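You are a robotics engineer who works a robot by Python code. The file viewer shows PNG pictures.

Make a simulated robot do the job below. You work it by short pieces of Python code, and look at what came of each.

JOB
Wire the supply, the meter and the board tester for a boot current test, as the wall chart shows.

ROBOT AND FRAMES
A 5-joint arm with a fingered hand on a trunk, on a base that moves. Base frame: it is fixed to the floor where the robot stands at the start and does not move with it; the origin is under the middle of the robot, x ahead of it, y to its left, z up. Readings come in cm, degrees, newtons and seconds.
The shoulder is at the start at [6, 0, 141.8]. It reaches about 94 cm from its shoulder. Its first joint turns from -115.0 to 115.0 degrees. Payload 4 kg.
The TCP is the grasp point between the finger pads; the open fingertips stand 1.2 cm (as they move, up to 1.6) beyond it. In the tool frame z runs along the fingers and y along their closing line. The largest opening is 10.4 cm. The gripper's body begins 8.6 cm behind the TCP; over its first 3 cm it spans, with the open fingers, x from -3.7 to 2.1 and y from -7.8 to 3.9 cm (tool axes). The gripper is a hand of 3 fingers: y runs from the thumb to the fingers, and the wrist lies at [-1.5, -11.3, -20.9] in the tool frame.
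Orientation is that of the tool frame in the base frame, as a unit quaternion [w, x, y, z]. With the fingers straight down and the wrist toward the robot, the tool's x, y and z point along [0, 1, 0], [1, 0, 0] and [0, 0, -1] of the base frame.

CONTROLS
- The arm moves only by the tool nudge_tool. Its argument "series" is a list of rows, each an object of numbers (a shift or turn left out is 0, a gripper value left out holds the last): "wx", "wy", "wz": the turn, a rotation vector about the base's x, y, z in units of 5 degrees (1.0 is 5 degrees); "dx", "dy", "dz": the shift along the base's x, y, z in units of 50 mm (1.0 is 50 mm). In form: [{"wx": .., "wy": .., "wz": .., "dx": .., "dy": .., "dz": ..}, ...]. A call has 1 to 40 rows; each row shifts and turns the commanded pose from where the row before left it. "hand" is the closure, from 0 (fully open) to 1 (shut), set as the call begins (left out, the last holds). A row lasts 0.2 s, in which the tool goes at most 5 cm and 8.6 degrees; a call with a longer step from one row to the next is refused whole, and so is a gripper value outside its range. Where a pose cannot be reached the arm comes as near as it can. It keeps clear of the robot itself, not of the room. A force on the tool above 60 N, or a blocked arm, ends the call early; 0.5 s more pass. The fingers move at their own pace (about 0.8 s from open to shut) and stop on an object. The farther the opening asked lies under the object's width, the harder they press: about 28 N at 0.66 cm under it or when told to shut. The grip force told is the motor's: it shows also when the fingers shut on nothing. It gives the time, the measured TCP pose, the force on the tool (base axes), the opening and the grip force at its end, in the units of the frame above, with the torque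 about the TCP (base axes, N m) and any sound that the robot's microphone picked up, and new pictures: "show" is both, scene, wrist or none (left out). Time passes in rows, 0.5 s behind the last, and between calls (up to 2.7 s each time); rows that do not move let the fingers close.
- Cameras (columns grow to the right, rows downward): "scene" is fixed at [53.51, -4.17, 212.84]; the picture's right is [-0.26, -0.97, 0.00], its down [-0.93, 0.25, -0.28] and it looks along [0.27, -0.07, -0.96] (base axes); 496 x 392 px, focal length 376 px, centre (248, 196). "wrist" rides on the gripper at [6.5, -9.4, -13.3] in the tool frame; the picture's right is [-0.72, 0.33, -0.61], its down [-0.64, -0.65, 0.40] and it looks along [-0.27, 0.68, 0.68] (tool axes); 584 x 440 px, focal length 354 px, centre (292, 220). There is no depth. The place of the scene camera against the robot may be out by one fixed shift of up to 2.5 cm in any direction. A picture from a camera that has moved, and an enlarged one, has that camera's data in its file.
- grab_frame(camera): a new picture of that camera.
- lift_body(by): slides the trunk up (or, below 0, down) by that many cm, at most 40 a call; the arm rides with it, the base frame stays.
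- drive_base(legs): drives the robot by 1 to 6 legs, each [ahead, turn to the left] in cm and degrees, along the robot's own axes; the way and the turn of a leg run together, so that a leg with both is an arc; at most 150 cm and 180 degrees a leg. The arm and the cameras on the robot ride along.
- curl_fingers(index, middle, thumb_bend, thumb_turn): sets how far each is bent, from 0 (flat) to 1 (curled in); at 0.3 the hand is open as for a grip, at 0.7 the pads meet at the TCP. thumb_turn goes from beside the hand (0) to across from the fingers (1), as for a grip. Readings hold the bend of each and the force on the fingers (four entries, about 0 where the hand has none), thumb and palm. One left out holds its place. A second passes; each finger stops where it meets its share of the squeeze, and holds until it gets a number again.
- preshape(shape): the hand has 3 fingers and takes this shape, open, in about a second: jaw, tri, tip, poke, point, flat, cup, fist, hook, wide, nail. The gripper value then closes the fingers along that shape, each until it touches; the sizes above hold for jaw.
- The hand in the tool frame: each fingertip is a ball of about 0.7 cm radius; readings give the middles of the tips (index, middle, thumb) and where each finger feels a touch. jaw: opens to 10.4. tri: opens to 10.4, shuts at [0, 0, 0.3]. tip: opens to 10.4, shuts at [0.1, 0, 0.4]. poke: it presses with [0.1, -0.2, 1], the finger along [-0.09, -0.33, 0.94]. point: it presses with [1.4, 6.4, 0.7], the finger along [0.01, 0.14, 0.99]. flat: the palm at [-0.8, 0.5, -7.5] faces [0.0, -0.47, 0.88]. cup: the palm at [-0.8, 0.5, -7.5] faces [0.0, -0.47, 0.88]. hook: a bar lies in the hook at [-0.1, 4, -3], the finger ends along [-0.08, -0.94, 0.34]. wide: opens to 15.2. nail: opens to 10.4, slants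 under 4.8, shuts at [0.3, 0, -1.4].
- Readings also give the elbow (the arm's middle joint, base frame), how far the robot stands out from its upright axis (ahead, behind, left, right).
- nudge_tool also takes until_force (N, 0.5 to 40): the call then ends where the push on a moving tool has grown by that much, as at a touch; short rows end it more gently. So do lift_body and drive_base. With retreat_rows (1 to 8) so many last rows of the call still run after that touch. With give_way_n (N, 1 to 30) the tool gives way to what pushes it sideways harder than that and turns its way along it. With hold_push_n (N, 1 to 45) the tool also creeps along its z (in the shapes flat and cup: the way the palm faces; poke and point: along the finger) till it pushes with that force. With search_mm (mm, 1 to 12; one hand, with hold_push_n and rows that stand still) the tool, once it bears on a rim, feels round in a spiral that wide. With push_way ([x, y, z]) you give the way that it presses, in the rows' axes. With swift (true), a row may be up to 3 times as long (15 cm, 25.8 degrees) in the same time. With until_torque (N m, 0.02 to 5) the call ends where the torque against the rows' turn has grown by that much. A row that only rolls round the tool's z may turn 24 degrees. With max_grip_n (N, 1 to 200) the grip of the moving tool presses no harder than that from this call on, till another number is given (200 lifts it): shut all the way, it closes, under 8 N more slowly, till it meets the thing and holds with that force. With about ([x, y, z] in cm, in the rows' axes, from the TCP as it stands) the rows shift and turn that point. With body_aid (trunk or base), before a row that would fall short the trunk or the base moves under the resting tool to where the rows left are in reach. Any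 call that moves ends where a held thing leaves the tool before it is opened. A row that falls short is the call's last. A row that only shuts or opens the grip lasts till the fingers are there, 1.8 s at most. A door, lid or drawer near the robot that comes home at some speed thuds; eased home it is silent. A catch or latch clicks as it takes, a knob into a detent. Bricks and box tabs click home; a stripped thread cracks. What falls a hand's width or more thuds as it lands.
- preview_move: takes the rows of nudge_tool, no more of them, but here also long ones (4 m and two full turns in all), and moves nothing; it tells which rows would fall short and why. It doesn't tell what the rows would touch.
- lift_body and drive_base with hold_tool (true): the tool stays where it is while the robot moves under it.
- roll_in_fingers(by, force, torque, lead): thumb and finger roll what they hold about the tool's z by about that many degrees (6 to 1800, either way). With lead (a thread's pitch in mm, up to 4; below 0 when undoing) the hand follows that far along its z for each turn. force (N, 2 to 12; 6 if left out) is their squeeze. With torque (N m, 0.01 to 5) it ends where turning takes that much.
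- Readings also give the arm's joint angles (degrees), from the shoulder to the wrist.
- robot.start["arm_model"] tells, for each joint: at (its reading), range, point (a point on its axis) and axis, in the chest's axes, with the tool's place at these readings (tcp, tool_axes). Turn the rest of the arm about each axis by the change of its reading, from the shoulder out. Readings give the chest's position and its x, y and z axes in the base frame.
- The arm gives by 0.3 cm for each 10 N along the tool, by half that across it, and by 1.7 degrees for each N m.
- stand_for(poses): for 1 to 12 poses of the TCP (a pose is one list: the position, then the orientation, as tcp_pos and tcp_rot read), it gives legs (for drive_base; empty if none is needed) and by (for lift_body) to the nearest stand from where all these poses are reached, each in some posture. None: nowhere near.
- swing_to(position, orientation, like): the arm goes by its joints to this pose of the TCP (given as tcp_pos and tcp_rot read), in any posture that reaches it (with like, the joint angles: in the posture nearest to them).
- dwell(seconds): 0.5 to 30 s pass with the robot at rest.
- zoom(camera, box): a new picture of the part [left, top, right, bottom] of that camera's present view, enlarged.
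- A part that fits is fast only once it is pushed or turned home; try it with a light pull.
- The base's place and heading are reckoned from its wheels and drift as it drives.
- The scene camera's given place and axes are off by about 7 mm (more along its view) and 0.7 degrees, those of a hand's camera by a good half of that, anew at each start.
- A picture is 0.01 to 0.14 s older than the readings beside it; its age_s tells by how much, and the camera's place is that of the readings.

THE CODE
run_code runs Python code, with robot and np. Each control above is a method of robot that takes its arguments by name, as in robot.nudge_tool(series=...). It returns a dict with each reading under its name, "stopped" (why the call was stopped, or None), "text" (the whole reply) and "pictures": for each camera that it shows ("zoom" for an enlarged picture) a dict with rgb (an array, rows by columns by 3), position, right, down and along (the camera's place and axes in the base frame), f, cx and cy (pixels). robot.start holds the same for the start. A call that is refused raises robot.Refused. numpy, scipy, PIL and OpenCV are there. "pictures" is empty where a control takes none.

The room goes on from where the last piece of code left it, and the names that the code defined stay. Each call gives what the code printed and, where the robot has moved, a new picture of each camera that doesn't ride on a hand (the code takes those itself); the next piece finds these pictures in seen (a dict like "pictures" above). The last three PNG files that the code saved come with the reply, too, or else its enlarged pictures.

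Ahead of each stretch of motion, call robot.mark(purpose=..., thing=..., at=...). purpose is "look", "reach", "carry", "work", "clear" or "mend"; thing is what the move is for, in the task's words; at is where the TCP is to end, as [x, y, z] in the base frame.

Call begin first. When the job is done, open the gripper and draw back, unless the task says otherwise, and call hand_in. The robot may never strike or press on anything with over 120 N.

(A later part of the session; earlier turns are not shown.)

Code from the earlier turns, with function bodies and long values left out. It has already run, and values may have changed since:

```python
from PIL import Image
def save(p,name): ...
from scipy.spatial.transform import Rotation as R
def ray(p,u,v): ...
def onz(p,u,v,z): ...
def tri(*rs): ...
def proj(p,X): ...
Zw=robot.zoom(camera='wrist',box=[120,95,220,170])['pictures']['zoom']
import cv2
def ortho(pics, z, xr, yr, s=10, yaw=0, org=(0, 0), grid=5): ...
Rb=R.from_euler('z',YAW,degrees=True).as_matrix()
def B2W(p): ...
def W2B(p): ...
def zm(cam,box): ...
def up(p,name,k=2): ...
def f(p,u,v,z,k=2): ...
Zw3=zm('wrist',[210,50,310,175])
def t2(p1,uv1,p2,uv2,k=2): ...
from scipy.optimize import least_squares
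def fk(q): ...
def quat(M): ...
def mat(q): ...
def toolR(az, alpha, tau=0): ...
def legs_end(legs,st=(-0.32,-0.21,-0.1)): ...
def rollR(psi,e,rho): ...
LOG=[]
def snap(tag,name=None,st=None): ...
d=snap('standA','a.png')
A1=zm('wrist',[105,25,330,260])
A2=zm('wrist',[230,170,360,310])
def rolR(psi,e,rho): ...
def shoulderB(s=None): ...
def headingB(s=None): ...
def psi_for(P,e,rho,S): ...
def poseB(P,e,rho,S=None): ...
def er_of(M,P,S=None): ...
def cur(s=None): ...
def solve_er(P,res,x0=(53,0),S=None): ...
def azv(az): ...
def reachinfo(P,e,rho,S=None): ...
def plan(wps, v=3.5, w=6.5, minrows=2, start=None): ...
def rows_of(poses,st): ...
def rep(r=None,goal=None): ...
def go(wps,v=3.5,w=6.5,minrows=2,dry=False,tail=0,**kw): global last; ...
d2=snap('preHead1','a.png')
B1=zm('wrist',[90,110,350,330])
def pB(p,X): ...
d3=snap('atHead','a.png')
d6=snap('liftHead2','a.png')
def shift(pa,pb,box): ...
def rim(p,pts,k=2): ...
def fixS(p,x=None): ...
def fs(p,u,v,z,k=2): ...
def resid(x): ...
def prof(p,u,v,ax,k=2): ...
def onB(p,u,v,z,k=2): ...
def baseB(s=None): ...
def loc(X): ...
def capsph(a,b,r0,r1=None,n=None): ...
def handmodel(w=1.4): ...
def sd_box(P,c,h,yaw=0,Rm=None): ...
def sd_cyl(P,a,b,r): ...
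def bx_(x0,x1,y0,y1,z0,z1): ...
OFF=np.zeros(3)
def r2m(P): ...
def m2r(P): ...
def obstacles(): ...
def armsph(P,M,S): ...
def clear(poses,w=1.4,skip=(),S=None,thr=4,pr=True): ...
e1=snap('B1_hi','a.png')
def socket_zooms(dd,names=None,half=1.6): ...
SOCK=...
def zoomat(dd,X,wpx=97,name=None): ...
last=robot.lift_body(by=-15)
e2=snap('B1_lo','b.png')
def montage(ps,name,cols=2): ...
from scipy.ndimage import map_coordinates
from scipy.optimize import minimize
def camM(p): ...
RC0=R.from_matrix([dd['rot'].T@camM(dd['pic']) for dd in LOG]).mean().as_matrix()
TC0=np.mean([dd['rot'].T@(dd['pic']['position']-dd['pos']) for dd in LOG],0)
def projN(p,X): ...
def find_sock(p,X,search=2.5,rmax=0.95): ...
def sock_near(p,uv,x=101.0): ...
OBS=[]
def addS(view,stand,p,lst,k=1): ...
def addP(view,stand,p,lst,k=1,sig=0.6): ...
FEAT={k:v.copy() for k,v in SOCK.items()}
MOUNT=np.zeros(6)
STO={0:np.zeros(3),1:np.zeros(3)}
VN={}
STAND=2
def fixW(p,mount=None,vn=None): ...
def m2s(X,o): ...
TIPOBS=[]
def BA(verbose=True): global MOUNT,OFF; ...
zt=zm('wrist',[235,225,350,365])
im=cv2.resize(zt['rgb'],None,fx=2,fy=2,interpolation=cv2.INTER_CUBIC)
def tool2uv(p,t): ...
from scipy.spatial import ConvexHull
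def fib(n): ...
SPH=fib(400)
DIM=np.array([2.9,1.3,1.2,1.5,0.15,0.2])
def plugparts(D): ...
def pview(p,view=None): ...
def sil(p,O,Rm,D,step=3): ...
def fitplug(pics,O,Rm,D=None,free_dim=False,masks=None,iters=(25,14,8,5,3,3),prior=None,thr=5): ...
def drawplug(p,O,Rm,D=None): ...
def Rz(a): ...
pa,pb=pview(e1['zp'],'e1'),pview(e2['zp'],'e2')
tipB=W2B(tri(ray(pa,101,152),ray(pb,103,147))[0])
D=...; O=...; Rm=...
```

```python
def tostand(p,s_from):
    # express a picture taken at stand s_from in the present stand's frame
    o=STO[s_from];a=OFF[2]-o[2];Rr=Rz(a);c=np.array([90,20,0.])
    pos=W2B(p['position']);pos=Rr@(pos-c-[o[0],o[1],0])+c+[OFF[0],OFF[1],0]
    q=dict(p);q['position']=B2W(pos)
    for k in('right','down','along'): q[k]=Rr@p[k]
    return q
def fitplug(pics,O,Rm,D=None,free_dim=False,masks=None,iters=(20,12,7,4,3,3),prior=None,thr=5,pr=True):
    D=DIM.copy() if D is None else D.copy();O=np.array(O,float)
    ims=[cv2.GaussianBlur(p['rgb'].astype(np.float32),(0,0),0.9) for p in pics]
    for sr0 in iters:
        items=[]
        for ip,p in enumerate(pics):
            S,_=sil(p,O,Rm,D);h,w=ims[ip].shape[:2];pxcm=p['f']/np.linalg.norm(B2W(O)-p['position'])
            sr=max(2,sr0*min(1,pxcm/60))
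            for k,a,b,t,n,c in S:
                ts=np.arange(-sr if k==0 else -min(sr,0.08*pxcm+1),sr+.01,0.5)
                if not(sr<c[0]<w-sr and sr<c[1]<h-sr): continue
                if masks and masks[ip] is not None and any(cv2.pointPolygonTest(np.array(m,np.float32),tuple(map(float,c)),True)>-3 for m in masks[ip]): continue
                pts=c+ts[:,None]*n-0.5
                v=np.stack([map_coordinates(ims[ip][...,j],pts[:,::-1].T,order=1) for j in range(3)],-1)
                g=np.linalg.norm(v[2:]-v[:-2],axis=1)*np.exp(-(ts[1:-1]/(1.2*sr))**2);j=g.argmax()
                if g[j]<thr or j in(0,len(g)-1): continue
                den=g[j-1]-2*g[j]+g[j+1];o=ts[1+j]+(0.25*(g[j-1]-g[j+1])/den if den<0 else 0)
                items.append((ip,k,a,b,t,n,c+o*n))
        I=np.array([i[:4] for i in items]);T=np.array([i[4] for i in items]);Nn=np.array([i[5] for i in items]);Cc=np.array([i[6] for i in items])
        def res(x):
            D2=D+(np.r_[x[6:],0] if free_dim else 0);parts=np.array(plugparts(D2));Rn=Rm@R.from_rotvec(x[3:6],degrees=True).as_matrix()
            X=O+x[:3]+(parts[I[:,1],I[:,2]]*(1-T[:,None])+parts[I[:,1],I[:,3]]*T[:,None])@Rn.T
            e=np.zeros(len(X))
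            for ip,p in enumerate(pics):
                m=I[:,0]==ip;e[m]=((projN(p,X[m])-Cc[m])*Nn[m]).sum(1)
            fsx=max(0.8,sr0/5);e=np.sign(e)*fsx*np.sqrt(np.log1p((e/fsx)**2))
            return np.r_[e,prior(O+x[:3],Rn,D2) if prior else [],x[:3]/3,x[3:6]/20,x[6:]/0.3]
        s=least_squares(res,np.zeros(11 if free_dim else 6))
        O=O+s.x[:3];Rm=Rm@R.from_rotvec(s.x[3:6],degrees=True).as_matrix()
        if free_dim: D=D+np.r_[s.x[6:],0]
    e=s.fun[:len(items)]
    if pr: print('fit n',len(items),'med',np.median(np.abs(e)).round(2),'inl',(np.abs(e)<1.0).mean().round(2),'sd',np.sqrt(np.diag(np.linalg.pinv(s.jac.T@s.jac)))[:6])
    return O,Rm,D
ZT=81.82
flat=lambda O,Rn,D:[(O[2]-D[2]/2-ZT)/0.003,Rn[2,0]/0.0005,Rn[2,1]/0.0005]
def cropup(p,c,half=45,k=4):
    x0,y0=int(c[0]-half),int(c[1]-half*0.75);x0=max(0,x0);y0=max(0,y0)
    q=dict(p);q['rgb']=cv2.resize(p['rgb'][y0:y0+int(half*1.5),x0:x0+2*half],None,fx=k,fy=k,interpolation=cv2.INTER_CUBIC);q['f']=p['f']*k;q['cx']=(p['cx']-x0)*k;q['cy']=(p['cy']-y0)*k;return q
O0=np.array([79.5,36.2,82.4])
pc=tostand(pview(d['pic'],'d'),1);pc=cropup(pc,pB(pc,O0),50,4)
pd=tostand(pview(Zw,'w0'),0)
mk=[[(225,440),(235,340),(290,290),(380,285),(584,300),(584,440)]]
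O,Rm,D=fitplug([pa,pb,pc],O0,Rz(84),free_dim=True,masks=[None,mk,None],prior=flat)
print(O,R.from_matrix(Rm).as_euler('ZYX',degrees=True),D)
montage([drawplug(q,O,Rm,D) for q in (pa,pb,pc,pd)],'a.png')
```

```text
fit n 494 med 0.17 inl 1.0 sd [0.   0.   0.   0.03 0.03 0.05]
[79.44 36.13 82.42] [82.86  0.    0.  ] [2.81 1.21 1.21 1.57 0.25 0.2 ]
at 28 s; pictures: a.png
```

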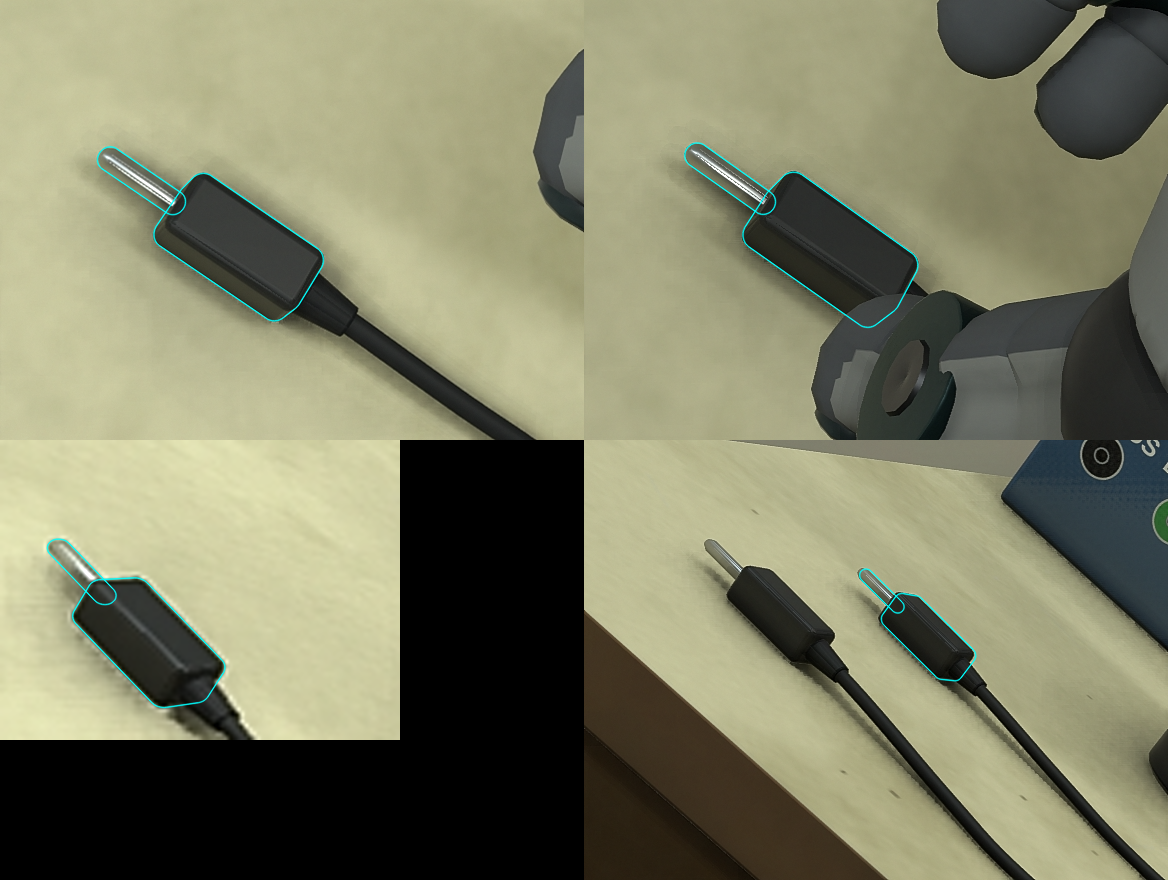

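```python
DIM=np.array([2.8,1.2,1.2,1.58,0.25,0.2])
def grasp_pose(O,az,back=1.72,tau=-2.0,yawerr=0.0,hm=0.75,x0=(52,-17)):
    # TCP pose that puts the tips around a plug lying flat (front face centre O, pin azimuth az)
    n=azv(az-90+yawerr)*np.cos(np.radians(tau))+np.array([0,0,-np.sin(np.radians(tau))])
    P=O-back*azv(az)
    for i in range(3):
        er,_=solve_er(P,lambda M:M[:,1]-n,x0);M=poseB(P,*er)
        P=O-back*azv(az)-M@np.array([0,0,0.35]);P[2]=ZT+hm-(M@np.array([-1.08,1.5,0.42]))[2]
    print('grasp',P,'er',er,'alpha',np.degrees(np.arcsin(M[2,0])).round(1),'tip heights',[(P+M@np.array(t))[2].round(2)-ZT for t in ([0.6,1.35,.4],[-1.08,1.35,.42],[0,-1.4,.25])])
    return P,er,M
OB1=O.copy()
PB,erB,MB=grasp_pose(OB1,82.86,yawerr=1.5)
poses,_=plan([(*(PB+[-0.6,-0.2,3.5]),*erB),(*(PB+[0,0,0.6]),*erB)],v=2);clear(poses,2.7)
robot.mark(purpose='reach',thing='black lead, first plug',at=list(B2W(PB)))
go([(*(PB+[-0.6,-0.2,3.5]),*erB),(*(PB+[0,0,0.6]),*erB)],v=2,hand=0.74)
e3=snap('B1_pre','a.png');e3['zp']=zm('wrist',[215,225,350,345]);e3['zs']=zoomat(e3,m2r(FEAT['EARTH']),170)
def intool(O,Rm,s=None):
    P,M=cur(s);return M.T@(O-P),M.T@Rm
p=pview(e3['zp']);montage([drawplug(p,OB1,Rm),e3['zs']],'b.png');print(intool(OB1,Rm),last['fingertips'])
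```

```text
grasp [79.21 34.36 83.13] er [ 49.71 -16.94] alpha 10.9 tip heights [np.float64(1.0800000000000125), np.float64(0.7400000000000091), np.float64(1.0200000000000102)]
clear {'table': (0.5, 'middle', 6), 'head': (3.3, 'body', 3)} n 7
t 30.6 stop None P [79.11 34.37 83.54] er [ 49.6 -17.1] F [ 0.68 -0.89 -1.2 ] T [-0.01  0.01  0.03] w 2.76 g 0.1 q [46.2, 63.1, 0.0, 119.0, 0.0, -42.4, 17.1] Sz 126.9
   err [-0.1   0.01 -0.19] [ 0.25 -0.05 -0.05]
    finger forces: [0.0, 0.0, 0.0, 0.0, 0.0, 0.0] | joints allow a turn about the tool's z of: [0.0, 0.0]
(array([1.54, 0.12, 1.44]), array([[ 0.98,  0.03,  0.19],
       [ 0.03, -1.  ,  0.04],
       [ 0.19, -0.03, -0.98]])) [[0.59, 2.02, 0.38], [-1.08, 2.1, 0.37], [-0.02, -2.18, 0.27]]
at 31 s; pictures: scene, a.png, b.png
```

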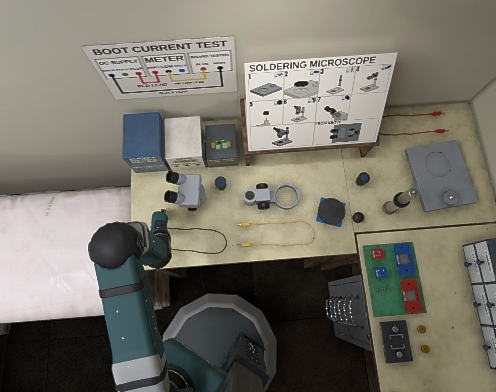

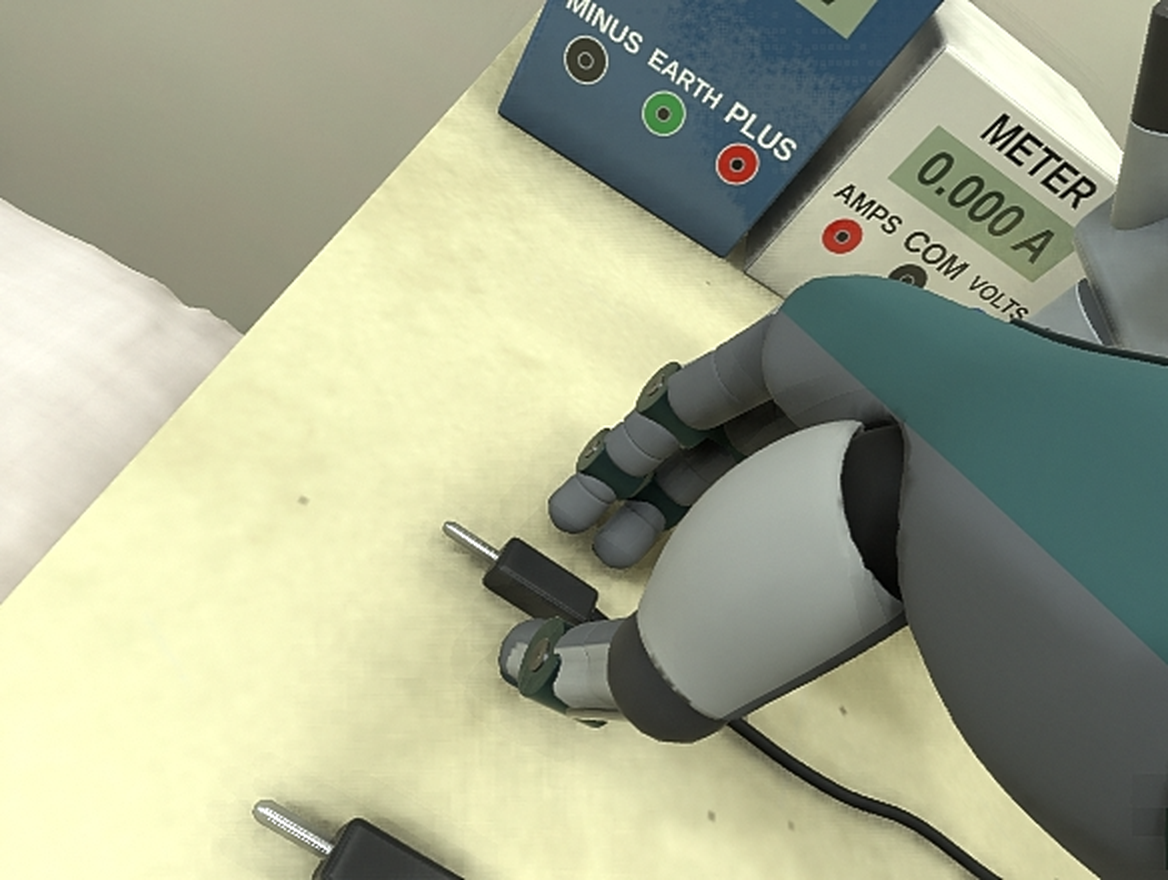

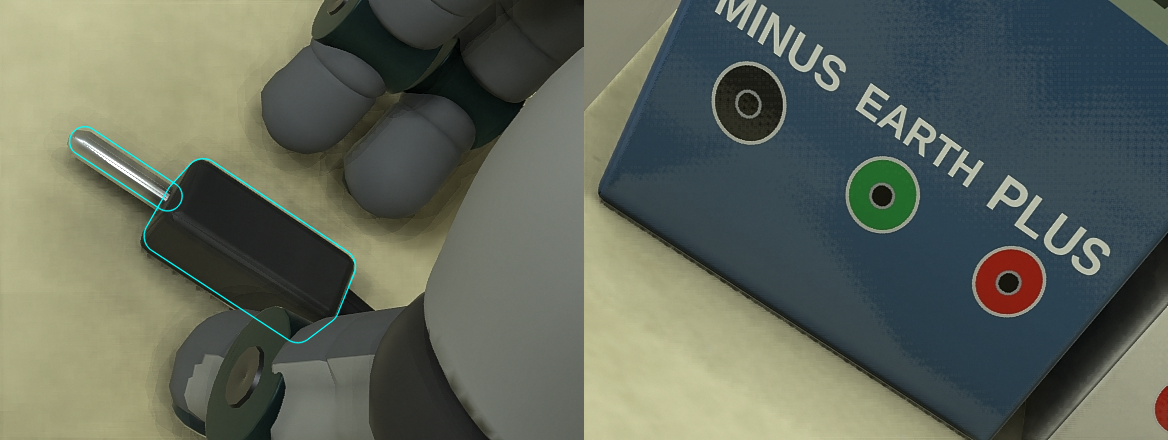

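```python
def shiftrows(vB,n):
    w=Rb@np.array(vB,float)/5/n;return [dict(dx=float(w[0]),dy=float(w[1]),dz=float(w[2]))]*n
def nd(rows,**kw):
    global last
    last=robot.nudge_tool(series=rows,**kw);rep();return last
STILL=[dict(dx=0.0)]
addS('e3',2,e3['zs'],dict(MINUS=(165,103),EARTH=(298,195),PLUS=(425,283)))
addS('e3',2,e3['pic'],dict(AMPS=(842,236)),2)
addP('e3',2,e3['pic'],dict(sp6=(303,500),sp2=(711,817),sp3=(791,826),sp1=(843,710)),2)
nd(shiftrows([0.05,0,-0.3],2)+shiftrows([0,0,-0.48],8),until_force=2.5)
print(last['fingertips'])
nd(STILL*5,hand=1.0);print(last['fingertips'])
e4=snap('B1_grip');e4['zp']=zm('wrist',[215,225,350,345]);up(e4['zp'],'a.png')
```

```text
e3 MINUS [164.66 104.08] 992 [-0.   -0.02]
e3 EARTH [298.24 195.76] 880 [-0.01 -0.01]
e3 PLUS [424.72 282.72] 940 [0.01 0.  ]
e3 AMPS [842.22 236.78] 582 [-0.04 -0.02]
t 32.3 stop stopped in row 6: the force on the tool changed by as much as was asked; the commanded pose now lies on the row's line, as far along as the tool got P [79.3  34.32 83.44] er [ 49.7 -17. ] F [-0.29 -0.06  1.6 ] T [-0.01 -0.02  0.  ] w 2.69 g 0.0 q [46.3, 63.4, 0.0, 118.7, 0.0, -42.5, 17.0] Sz 126.9
    finger forces: [0.1, 2.6, 0.0, 0.0, 0.1, 0.0] | touch: [-, [-1.49, 1.84, 1.17], -] | joints allow a turn about the tool's z of: [0.0, 0.0] | stopped in row 6: the force on the tool changed by as much as was asked; the commanded pose now lies on the row's line, as far along as the tool got
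[[0.59, 2.02, 0.38], [-1.14, 2.0, 0.42], [-0.02, -2.18, 0.27]]
t 34.4 stop None P [79.28 34.35 83.44] er [ 49.6 -17.1] F [ 0.6 -0.5  1.1] T [ 0.03 -0.03 -0.03] w 0.46 g 24.9 q [46.2, 63.4, 0.0, 118.7, 0.0, -42.5, 17.1] Sz 126.9
    mean force: [0.44, -0.09, 2.35] | finger forces: [17.5, 7.8, 0.1, 0.0, 25.7, 0.0] | touch: [[0.44, 0.24, 0.41], [-0.98, 0.38, 0.4], [-0.04, -0.8, 0.29]] | joints allow a turn about the tool's z of: [0.0, 0.0]
[[0.62, 0.67, 0.31], [-1.18, 0.78, 0.29], [-0.17, -1.32, 0.31]]
at 34 s; pictures: scene, a.png
```

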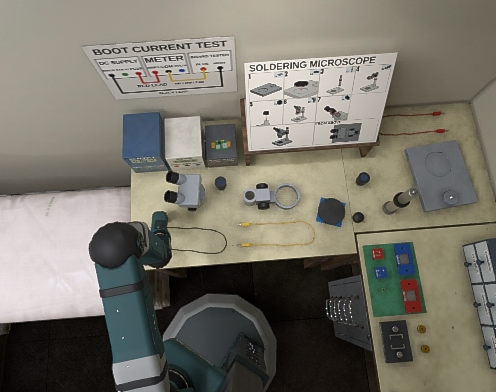

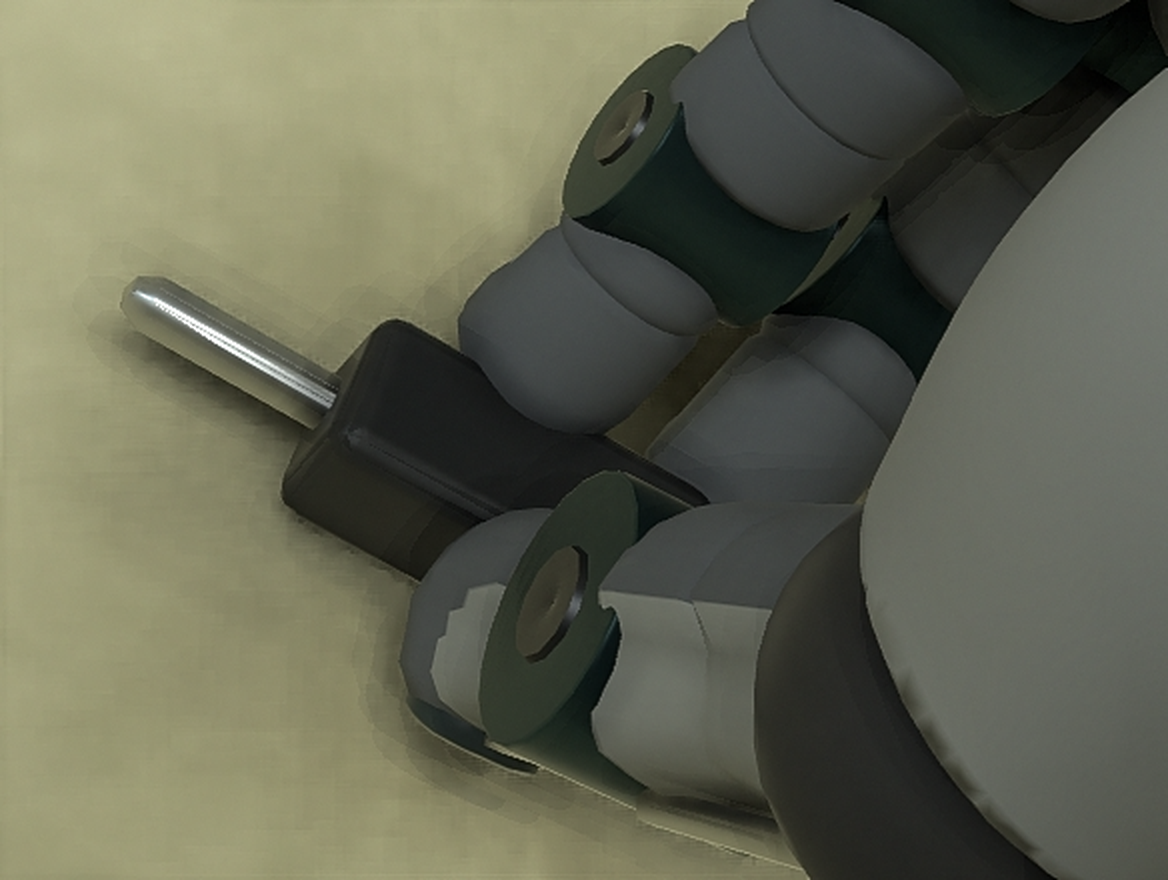

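```python
def toolpic(p):
    # picture expressed in the tool frame (as 'bench' axes for the fitter)
    Rc=R.from_rotvec(MOUNT[3:],degrees=True).as_matrix()@RC0
    q=dict(p);q['position']=B2W(TC0+MOUNT[:3]);q['right'],q['down'],q['along']=(Rb@Rc).T;return q
def fingermask(p,tips):
    ms=[]
    for t,r in zip(tips,(0.78,0.8,0.9)):
        uv,z=tool2uv(p,t);th=np.linspace(0,2*np.pi,24,endpoint=False);ms.append(uv+np.c_[np.cos(th),np.sin(th)]*r*p['f']/z)
    # the thumb itself (fixed region for a pinch), in full-picture pixels
    poly=np.array([[270,303],[287,297],[318,300],[420,300],[420,440],[262,440],[262,330]],float)
    ms.append((poly-[292,220])*p['f']/353.8+[p['cx'],p['cy']]);return ms
def inhand(z,Ot,Rt,name=None,iters=(25,14,8,5,3,3),prior=None):
    p=toolpic(z);mk=fingermask(z,last['fingertips'])
    Ot,Rt,_=fitplug([p],Ot,Rt,masks=[mk],iters=iters,prior=prior)
    print('in hand O',Ot,'axis',Rt[:,0].round(3),'alpha',np.degrees(np.arcsin(Rt[2,0])).round(1),'yaw',np.degrees(np.arcsin(Rt[1,0])).round(1),'roll',np.degrees(np.arcsin(Rt[2,1])).round(1),'tip',Ot+Rt[:,0]*DIM[3])
    im=drawplug(p,Ot,Rt)
    if name: Image.fromarray(cv2.resize(im,None,fx=2,fy=2,interpolation=cv2.INTER_CUBIC)).save(name)
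    return Ot,Rt,im
Ot,Rt=intool(OB1,Rm);print(Ot)
Ot,Rt,im0=inhand(e4['zp'],Ot+[0,-0.3,0],Rt)
robot.mark(purpose='carry',thing='black plug to supply MINUS',at=list(B2W([96.5,41,86.5])))
go([(79.2,35.2,85.0,*erB),(79.5,38.0,87.5,erB[0]+2,erB[1]-3)],v=1.5);print(last['fingertips'])
e5=snap('B1_lift','b.png');e5['zp']=zm('wrist',[215,225,350,345]);e5['zs']=zoomat(e5,m2r(FEAT['EARTH']),170)
Ot,Rt,im1=inhand(e5['zp'],Ot,Rt);montage([im0,im1,e5['zs']],'a.png')
```

```text
[ 1.56 -0.06  1.34]
fit n 112 med 0.27 inl 0.95 sd [0.05 0.08 0.13 1.09 0.77 0.14]
in hand O [ 1.77 -0.65  0.87] axis [0.94 0.02 0.33] alpha 19.5 yaw 0.9 roll 27.5 tip [ 3.26 -0.63  1.4 ]
t 36.4 stop stopped in row 6: the held thing left the tool; the commanded pose is now the measured one P [79.56 38.06 87.45] er [ 51.5 -19.6] F [-0.1  -0.02  1.6 ] T [-0.01  0.04 -0.03] w 0.0 g 25.2 q [42.1, 56.1, 0.0, 120.5, 0.0, -35.0, 19.8] Sz 126.9
   err [ 0.06  0.06 -0.05] [-0.13 -0.21  0.34]
    finger forces: [0.1, 0.0, 0.0, 0.0, 0.1, 0.0] | joints allow a turn about the tool's z of: [0.0, 0.0] | stopped in row 6: the held thing left the tool; the commanded pose is now the measured one
[[0.69, -0.59, 0.14], [-1.1, 0.52, 0.24], [-0.3, 0.08, -0.13]]
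Traceback (most recent call last):
  File "code38", line 24, in <module>
    Ot,Rt,im1=inhand(e5['zp'],Ot,Rt);montage([im0,im1,e5['zs']],'a.png')
              ~~~~~~^^^^^^^^^^^^^^^^
  File "code38", line 14, in inhand
    Ot,Rt,_=fitplug([p],Ot,Rt,masks=[mk],iters=iters,prior=prior)
            ~~~~~~~^^^^^^^^^^^^^^^^^^^^^^^^^^^^^^^^^^^^^^^^^^^^^^
  File "code35", line 35, in fitplug
    s=least_squares(res,np.zeros(11 if free_dim else 6))
  File "code35", line 29, in res
    X=O+x[:3]+(parts[I[:,1],I[:,2]]*(1-T[:,None])+parts[I[:,1],I[:,3]]*T[:,None])@Rn.T
                     ~^^^^^
IndexError: too many indices for array: array is 1-dimensional, but 2 were indexed
at 36 s; pictures: scene, b.png
```

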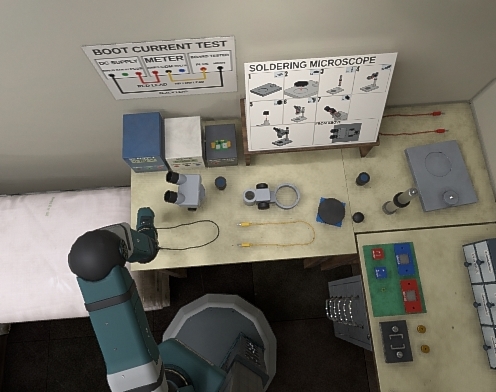

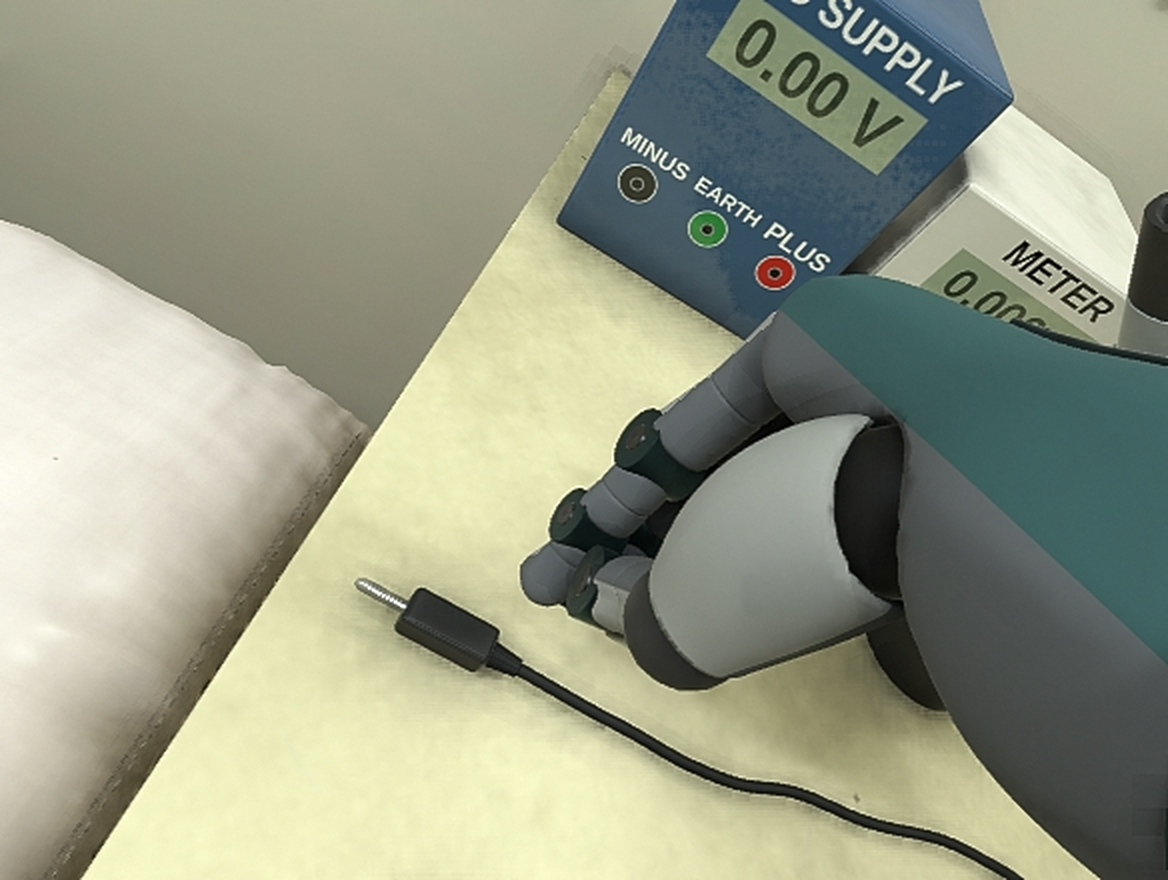

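```python
robot.mark(purpose='mend',thing='black plug that slipped out',at=list(B2W([78,38,82])))
addS('e5',2,e5['zs'],{n:pB(pview(e5['zs']),m2r(FEAT[n])) for n in('MINUS','EARTH','PLUS')})
TIPS_T=[]
def tableplug(dd,tip_uv,rear_uv,view=None,k=2,wpx=130,mask=None):
    p=pview(dd['pic'],view);a=onB(p,*tip_uv,ZT+0.6,k);b=onB(p,*rear_uv,ZT+0.6,k);az=np.degrees(np.arctan2(*(a-b)[1::-1]))
    O=a-1.55*azv(az);z=zoomat(dd,O-azv(az)*0.7,wpx);pz=pview(z,view)
    O,Rm,_=fitplug([pz],O,Rz(az),prior=flat,masks=[mask(z) if mask else None]);az=R.from_matrix(Rm).as_euler('ZYX',degrees=True)[0]
    print('plug',O,az);return O,az,drawplug(pz,O,Rm)
BA()
OB1,azB1,im=tableplug(e5,(357,582),(521,671),'e5')
last=robot.preshape(shape='nail');rep();print(last['fingertips'],last['bend'])
nd(STILL*3,hand=0.78);print(last['fingertips'],last['bend'])
e6=snap('nail','b.png');z=zm('wrist',[235,200,385,365]);montage([im,z],'a.png')
up(zm('scene',[120,190,203,256]),'c.png')
```

```text
e5 MINUS [177.5  144.49] 833 [ 0.02 -0.1 ]
e5 EARTH [297.91 222.58] 787 [ 0.02 -0.1 ]
e5 PLUS [413.6  297.66] 835 [ 0.01 -0.11]
rms 0.33 bad []
mount [ 0.12 -0.13 -0.14  0.37  0.12  0.1 ] sd [0.09 0.1  0.12 0.12 0.11 0.17]
stands {0: array([-0.09,  0.08,  0.33]), 1: array([0., 0., 0.]), 2: array([-0.48,  1.06,  0.83])}
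{'AMPS': [100.21, 27.58, 85.97], 'EARTH': [100.03, 37.17, 85.97], 'MINUS': [99.97, 40.96, 85.96], 'PLUS': [100.11, 33.37, 85.96], 'TM': [100.63, 8.79, 85.97], 'TP': [100.48, 13.6, 85.98], 'VOLTS': [100.36, 19.99, 85.97]} table z 81.8
max view noise [0.05 0.04 0.04 0.04 0.1  0.07]
fit n 261 med 0.37 inl 0.99 sd [0.   0.   0.   0.03 0.03 0.06]
plug [79.02 41.12 82.42] 88.82240031537955
t 37.3 stop None P [79.56 38.05 87.45] er [ 51.5 -19.6] F [ 0.17 -0.37  0.3 ] T [ 0.02  0.01 -0.02] w 9.07 g 0.2 q [42.1, 56.1, 0.0, 120.5, 0.0, -35.0, 19.8] Sz 126.9
    finger forces: [0.0, 0.0, 0.1, 0.0, 0.0, 0.1]
[[0.19, 5.27, 0.46], [-0.88, -0.37, -4.48], [-0.01, -5.26, 0.27]] [0.35, 0.92, 0.35, 0.98]
t 39.5 stop None P [79.56 38.06 87.45] er [ 51.5 -19.6] F [-1.11  1.01 -0.2 ] T [0.   0.   0.02] w 2.27 g 0.1 q [42.1, 56.1, 0.0, 120.5, 0.0, -35.0, 19.8] Sz 126.9
    mean force: [-0.12, 0.08, 0.23] | finger forces: [0.1, 0.0, 0.0, 0.0, 0.0, 0.0] | joints allow a turn about the tool's z of: [0.0, 0.0]
[[0.18, 1.75, -1.42], [-0.9, -0.43, -4.69], [0.16, -2.04, -1.44]] [0.72, 0.93, 0.5, 1.0]
at 40 s; pictures: scene, b.png, a.png, c.png
```

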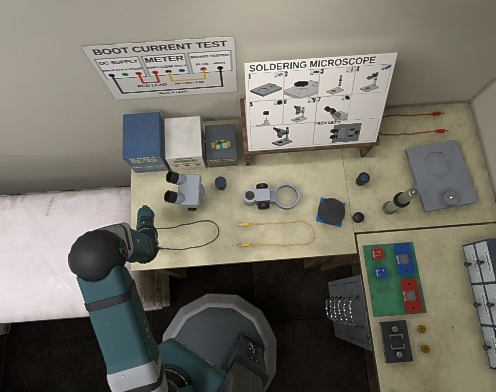

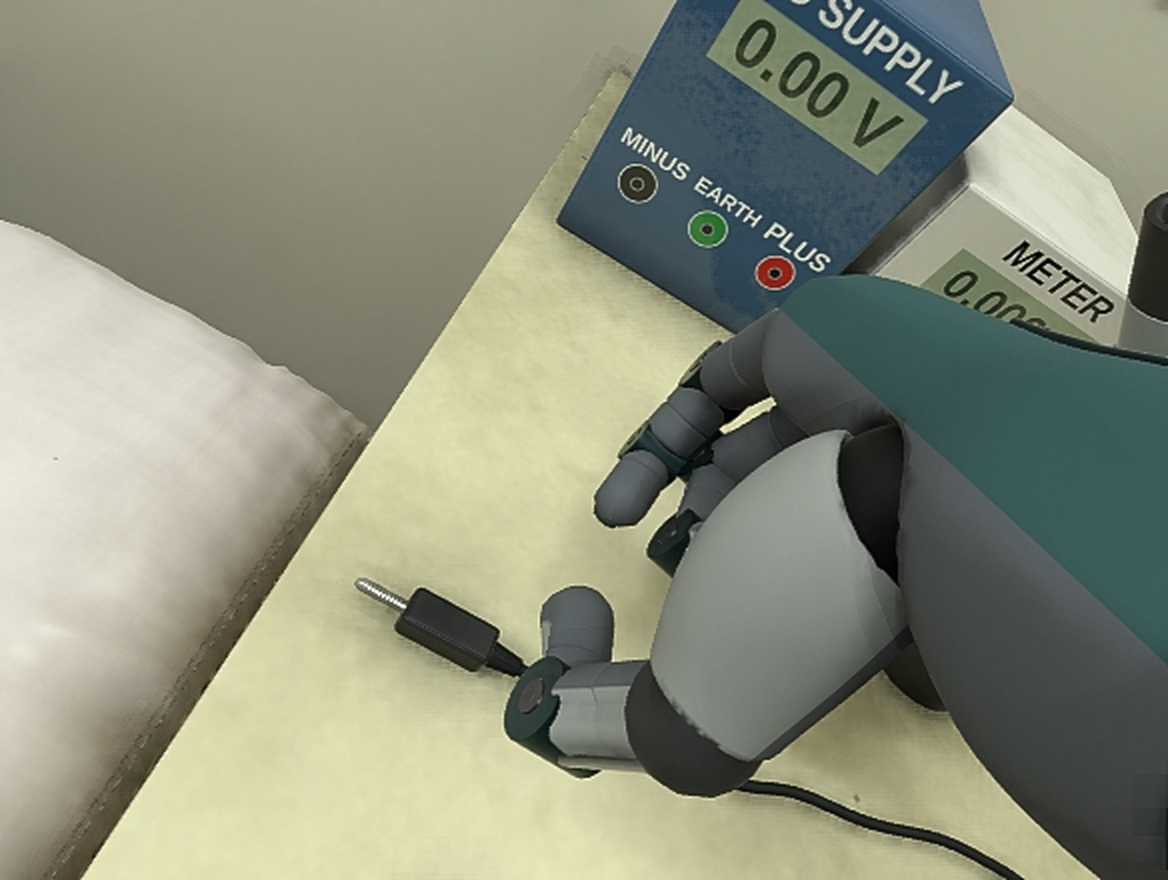

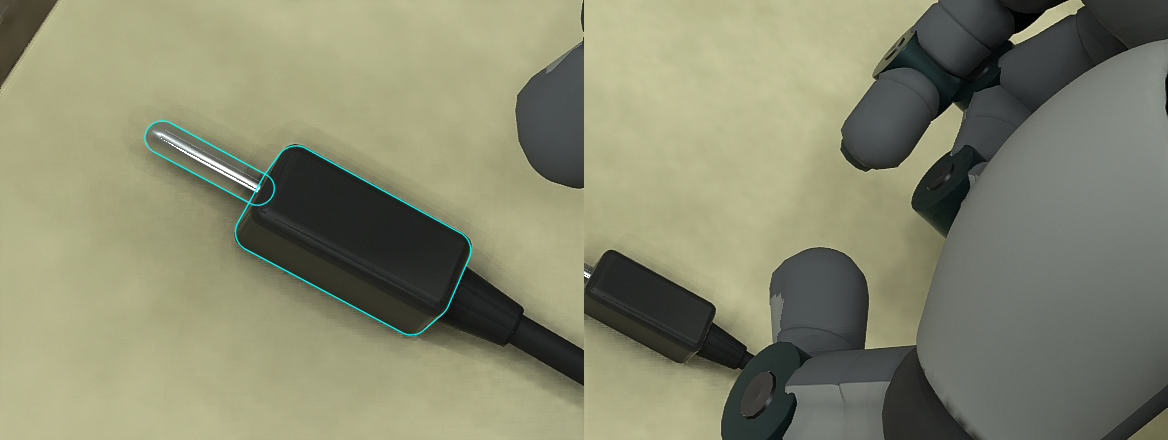

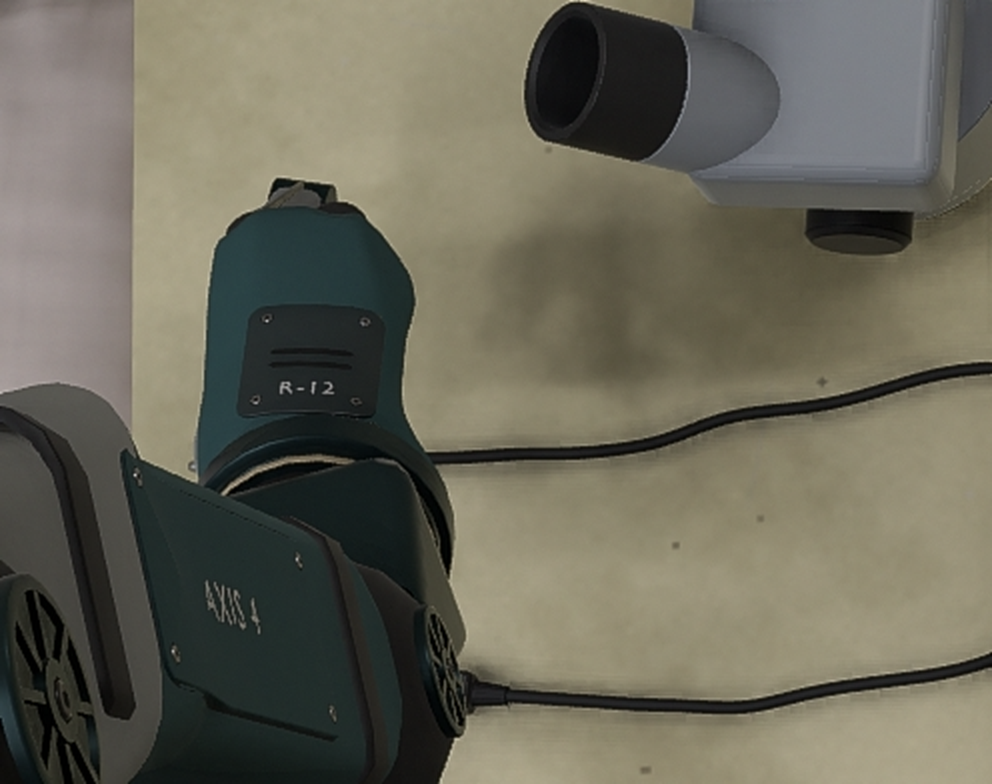

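```python
ZC=82.05 # bench height as the fingertips feel it
NT=np.array([0.17,-0.13,-1.43])
def nail_pose(O,az,back=1.55,tau=0.0,yawerr=0.0,h=0.8,x0=(52,-17),S=None):
    n=azv(az-90+yawerr)*np.cos(np.radians(tau))+np.array([0,0,-np.sin(np.radians(tau))])
    C=O-back*azv(az);C[2]=ZC+h;P=C.copy()
    for i in range(3):
        er,_=solve_er(P,lambda M:M[:,1]-n,x0,S);M=poseB(P,*er,S);P=C-M@NT
    print('grasp',P,'er',er,'alpha',np.degrees(np.arcsin(M[2,0])).round(1))
    return P,er,M
PB,erB,MB=nail_pose(OB1,azB1)
robot.mark(purpose='mend',thing='black plug that slipped out',at=list(B2W(PB)))
go([(*(PB+[0,0,2.5]),*erB),(*(PB+[0,0,0.55]),*erB)],v=1.5)
e7=snap('B1_pre2');e7['zp']=zm('wrist',[215,215,360,350])
print(intool(OB1,Rz(azB1))[0],last['fingertips']);up(dict(rgb=drawplug(pview(e7['zp']),OB1,Rz(azB1))),'a.png')
```

```text
grasp [79.13 39.69 81.42] er [ 51.43 -19.07] alpha 11.8
t 41.1 stop None P [79.31 39.76 81.92] er [ 51.6 -19.2] F [ 0.51 -0.01 -1.  ] T [-0.03 -0.02  0.04] w 2.31 g 0.1 q [40.1, 65.5, 0.0, 114.3, 0.0, -38.2, 19.4] Sz 126.9
   err [ 0.18  0.07 -0.05] [ 0.14  0.25 -0.03]
    finger forces: [0.0, 0.0, 0.1, 0.0, 0.1, 0.1] | joints allow a turn about the tool's z of: [0.0, 0.0]
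[ 1.43 -0.32 -0.21] [[0.18, 1.87, -1.43], [-0.9, -0.43, -4.69], [0.16, -2.04, -1.44]]
at 41 s; pictures: scene, a.png
```

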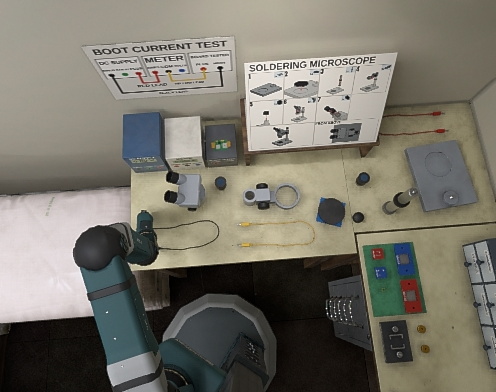

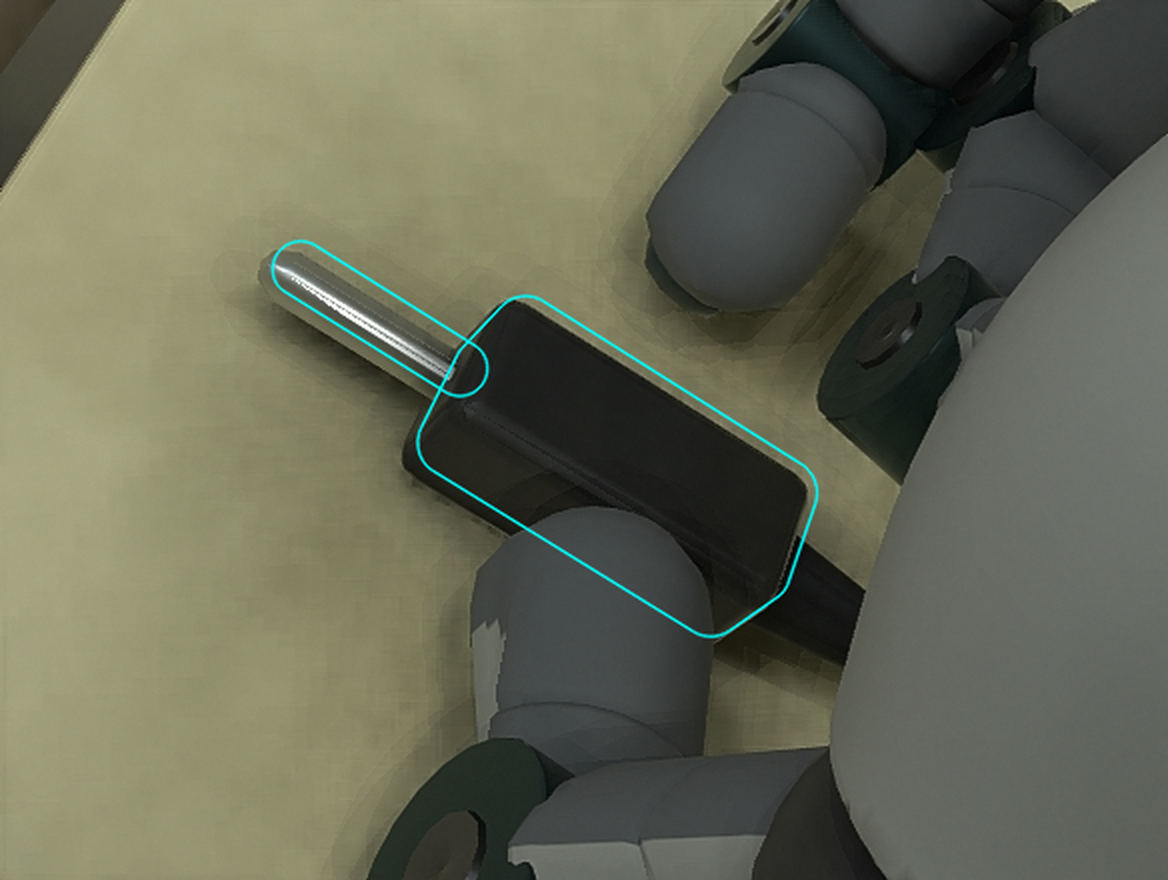

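```python
DOWN=[0,0,-1]
nd(shiftrows([-0.28,0,-0.2],2)+STILL*4,hold_push_n=3,push_way=DOWN);print(last['fingertips'])
nd(STILL*6,hand=1.0,max_grip_n=5,hold_push_n=3,push_way=DOWN);print(last['fingertips'])
e8=snap('B1_grip2');e8['zp']=zm('wrist',[215,215,360,350]);up(e8['zp'],'a.png')
```

```text
t 42.5 stop None P [78.72 39.68 81.3 ] er [ 51.7 -19.4] F [-0.37  0.34  4.8 ] T [-0.05  0.08 -0.02] w 2.35 g 0.0 q [39.9, 66.6, 0.0, 114.0, 0.0, -39.0, 19.5] Sz 126.98
    mean force: [-0.06, -0.27, 0.92] | finger forces: [1.6, 0.0, 0.0, 0.0, 3.9, 0.0] | touch: [[-0.03, 1.63, -0.72], -, [-0.18, -2.21, -0.81]] | joints allow a turn about the tool's z of: [0.0, 0.0]
[[0.18, 1.87, -1.43], [-0.9, -0.43, -4.69], [0.16, -2.04, -1.44]]
t 44.2 stop None P [78.74 39.68 81.3 ] er [ 51.6 -19.4] F [0.03 0.92 3.5 ] T [-0.02 -0.04 -0.01] w 0.82 g 4.9 q [39.9, 66.6, 0.0, 114.0, 0.0, -39.1, 19.4] Sz 126.97
    mean force: [0.26, -0.26, 3.18] | finger forces: [7.4, 0.0, 0.1, 0.0, 5.2, 0.0] | touch: [[0.06, 0.66, -0.97], -, [0.21, -0.75, -1.4]] | joints allow a turn about the tool's z of: [0.0, 0.0]
[[0.22, 0.99, -1.33], [-1.0, -0.36, -5.32], [0.24, -1.22, -1.57]]
at 44 s; pictures: scene, a.png
```

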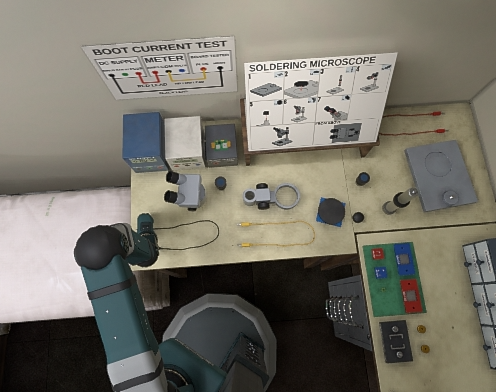

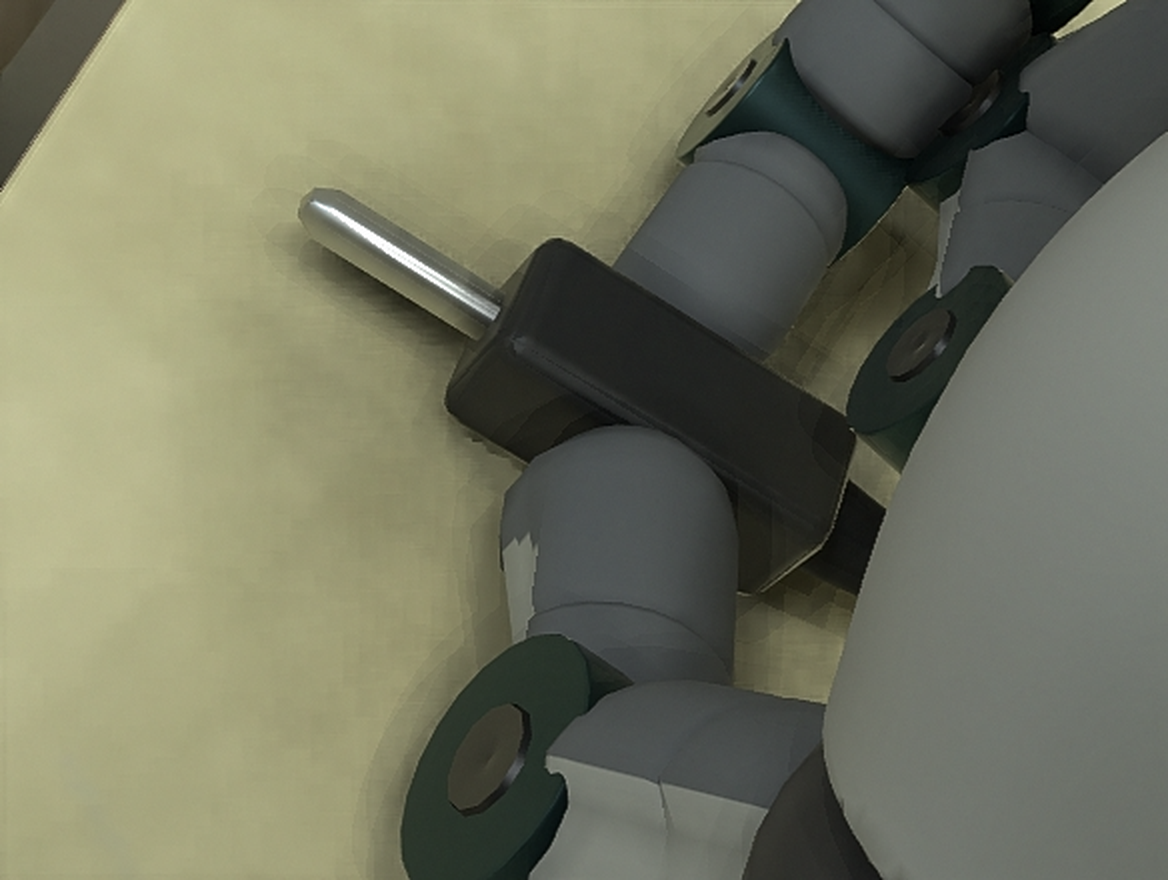

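```python
def fingermask(p,tips):
    ms=[]
    poly=np.array([[268,292],[280,281],[293,281],[302,290],[303,312],[420,312],[420,440],[250,440],[254,320],[268,310]],float)
    ms.append((poly-[292,220])*p['f']/353.8+[p['cx'],p['cy']]);return ms
Ot0,Rt0=intool(OB1,Rz(azB1));Ot,Rt,im0=inhand(e8['zp'],Ot0+[0.05,-0.1,-0.1],Rt0)
robot.mark(purpose='carry',thing='black plug to supply MINUS',at=list(B2W([96.5,41,86.5])))
nd(shiftrows([0,0,3.2],4)+STILL);print(last['fingertips'])
e9=snap('B1_lift2','b.png');e9['zp']=zm('wrist',[215,215,360,350])
Ot,Rt,im1=inhand(e9['zp'],Ot,Rt);montage([im0,im1],'a.png')
```

```text
fit n 124 med 0.29 inl 0.94 sd [0.02 0.02 0.03 0.65 0.1  1.21]
in hand O [ 1.54  0.21 -0.8 ] axis [0.96 0.07 0.28] alpha 16.1 yaw 4.1 roll -49.1 tip [ 3.05  0.33 -0.36]
t 45.5 stop None P [78.74 39.72 84.32] er [ 51.7 -19.4] F [-0.52 -1.01 -0.1 ] T [ 0.   -0.01  0.  ] w 0.76 g 2.9 q [39.9, 61.2, 0.0, 117.7, 0.0, -37.2, 19.5] Sz 126.97
    finger forces: [2.7, 0.1, 0.0, 0.0, 2.7, 0.0] | touch: [[0.41, 0.45, -1.24], -, [0.29, -0.74, -1.48]] | joints allow a turn about the tool's z of: [0.0, 0.0]
[[0.44, 0.99, -1.32], [-0.93, -0.31, -5.4], [0.35, -1.33, -1.5]]
fit n 114 med 0.17 inl 0.94 sd [0.02 0.02 0.03 0.69 0.12 0.78]
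in hand O [ 1.41  0.38 -0.51] axis [0.85 0.22 0.47] alpha 28.3 yaw 12.4 roll -39.9 tip [2.76 0.72 0.24]
at 46 s; pictures: scene, b.png, a.png
```

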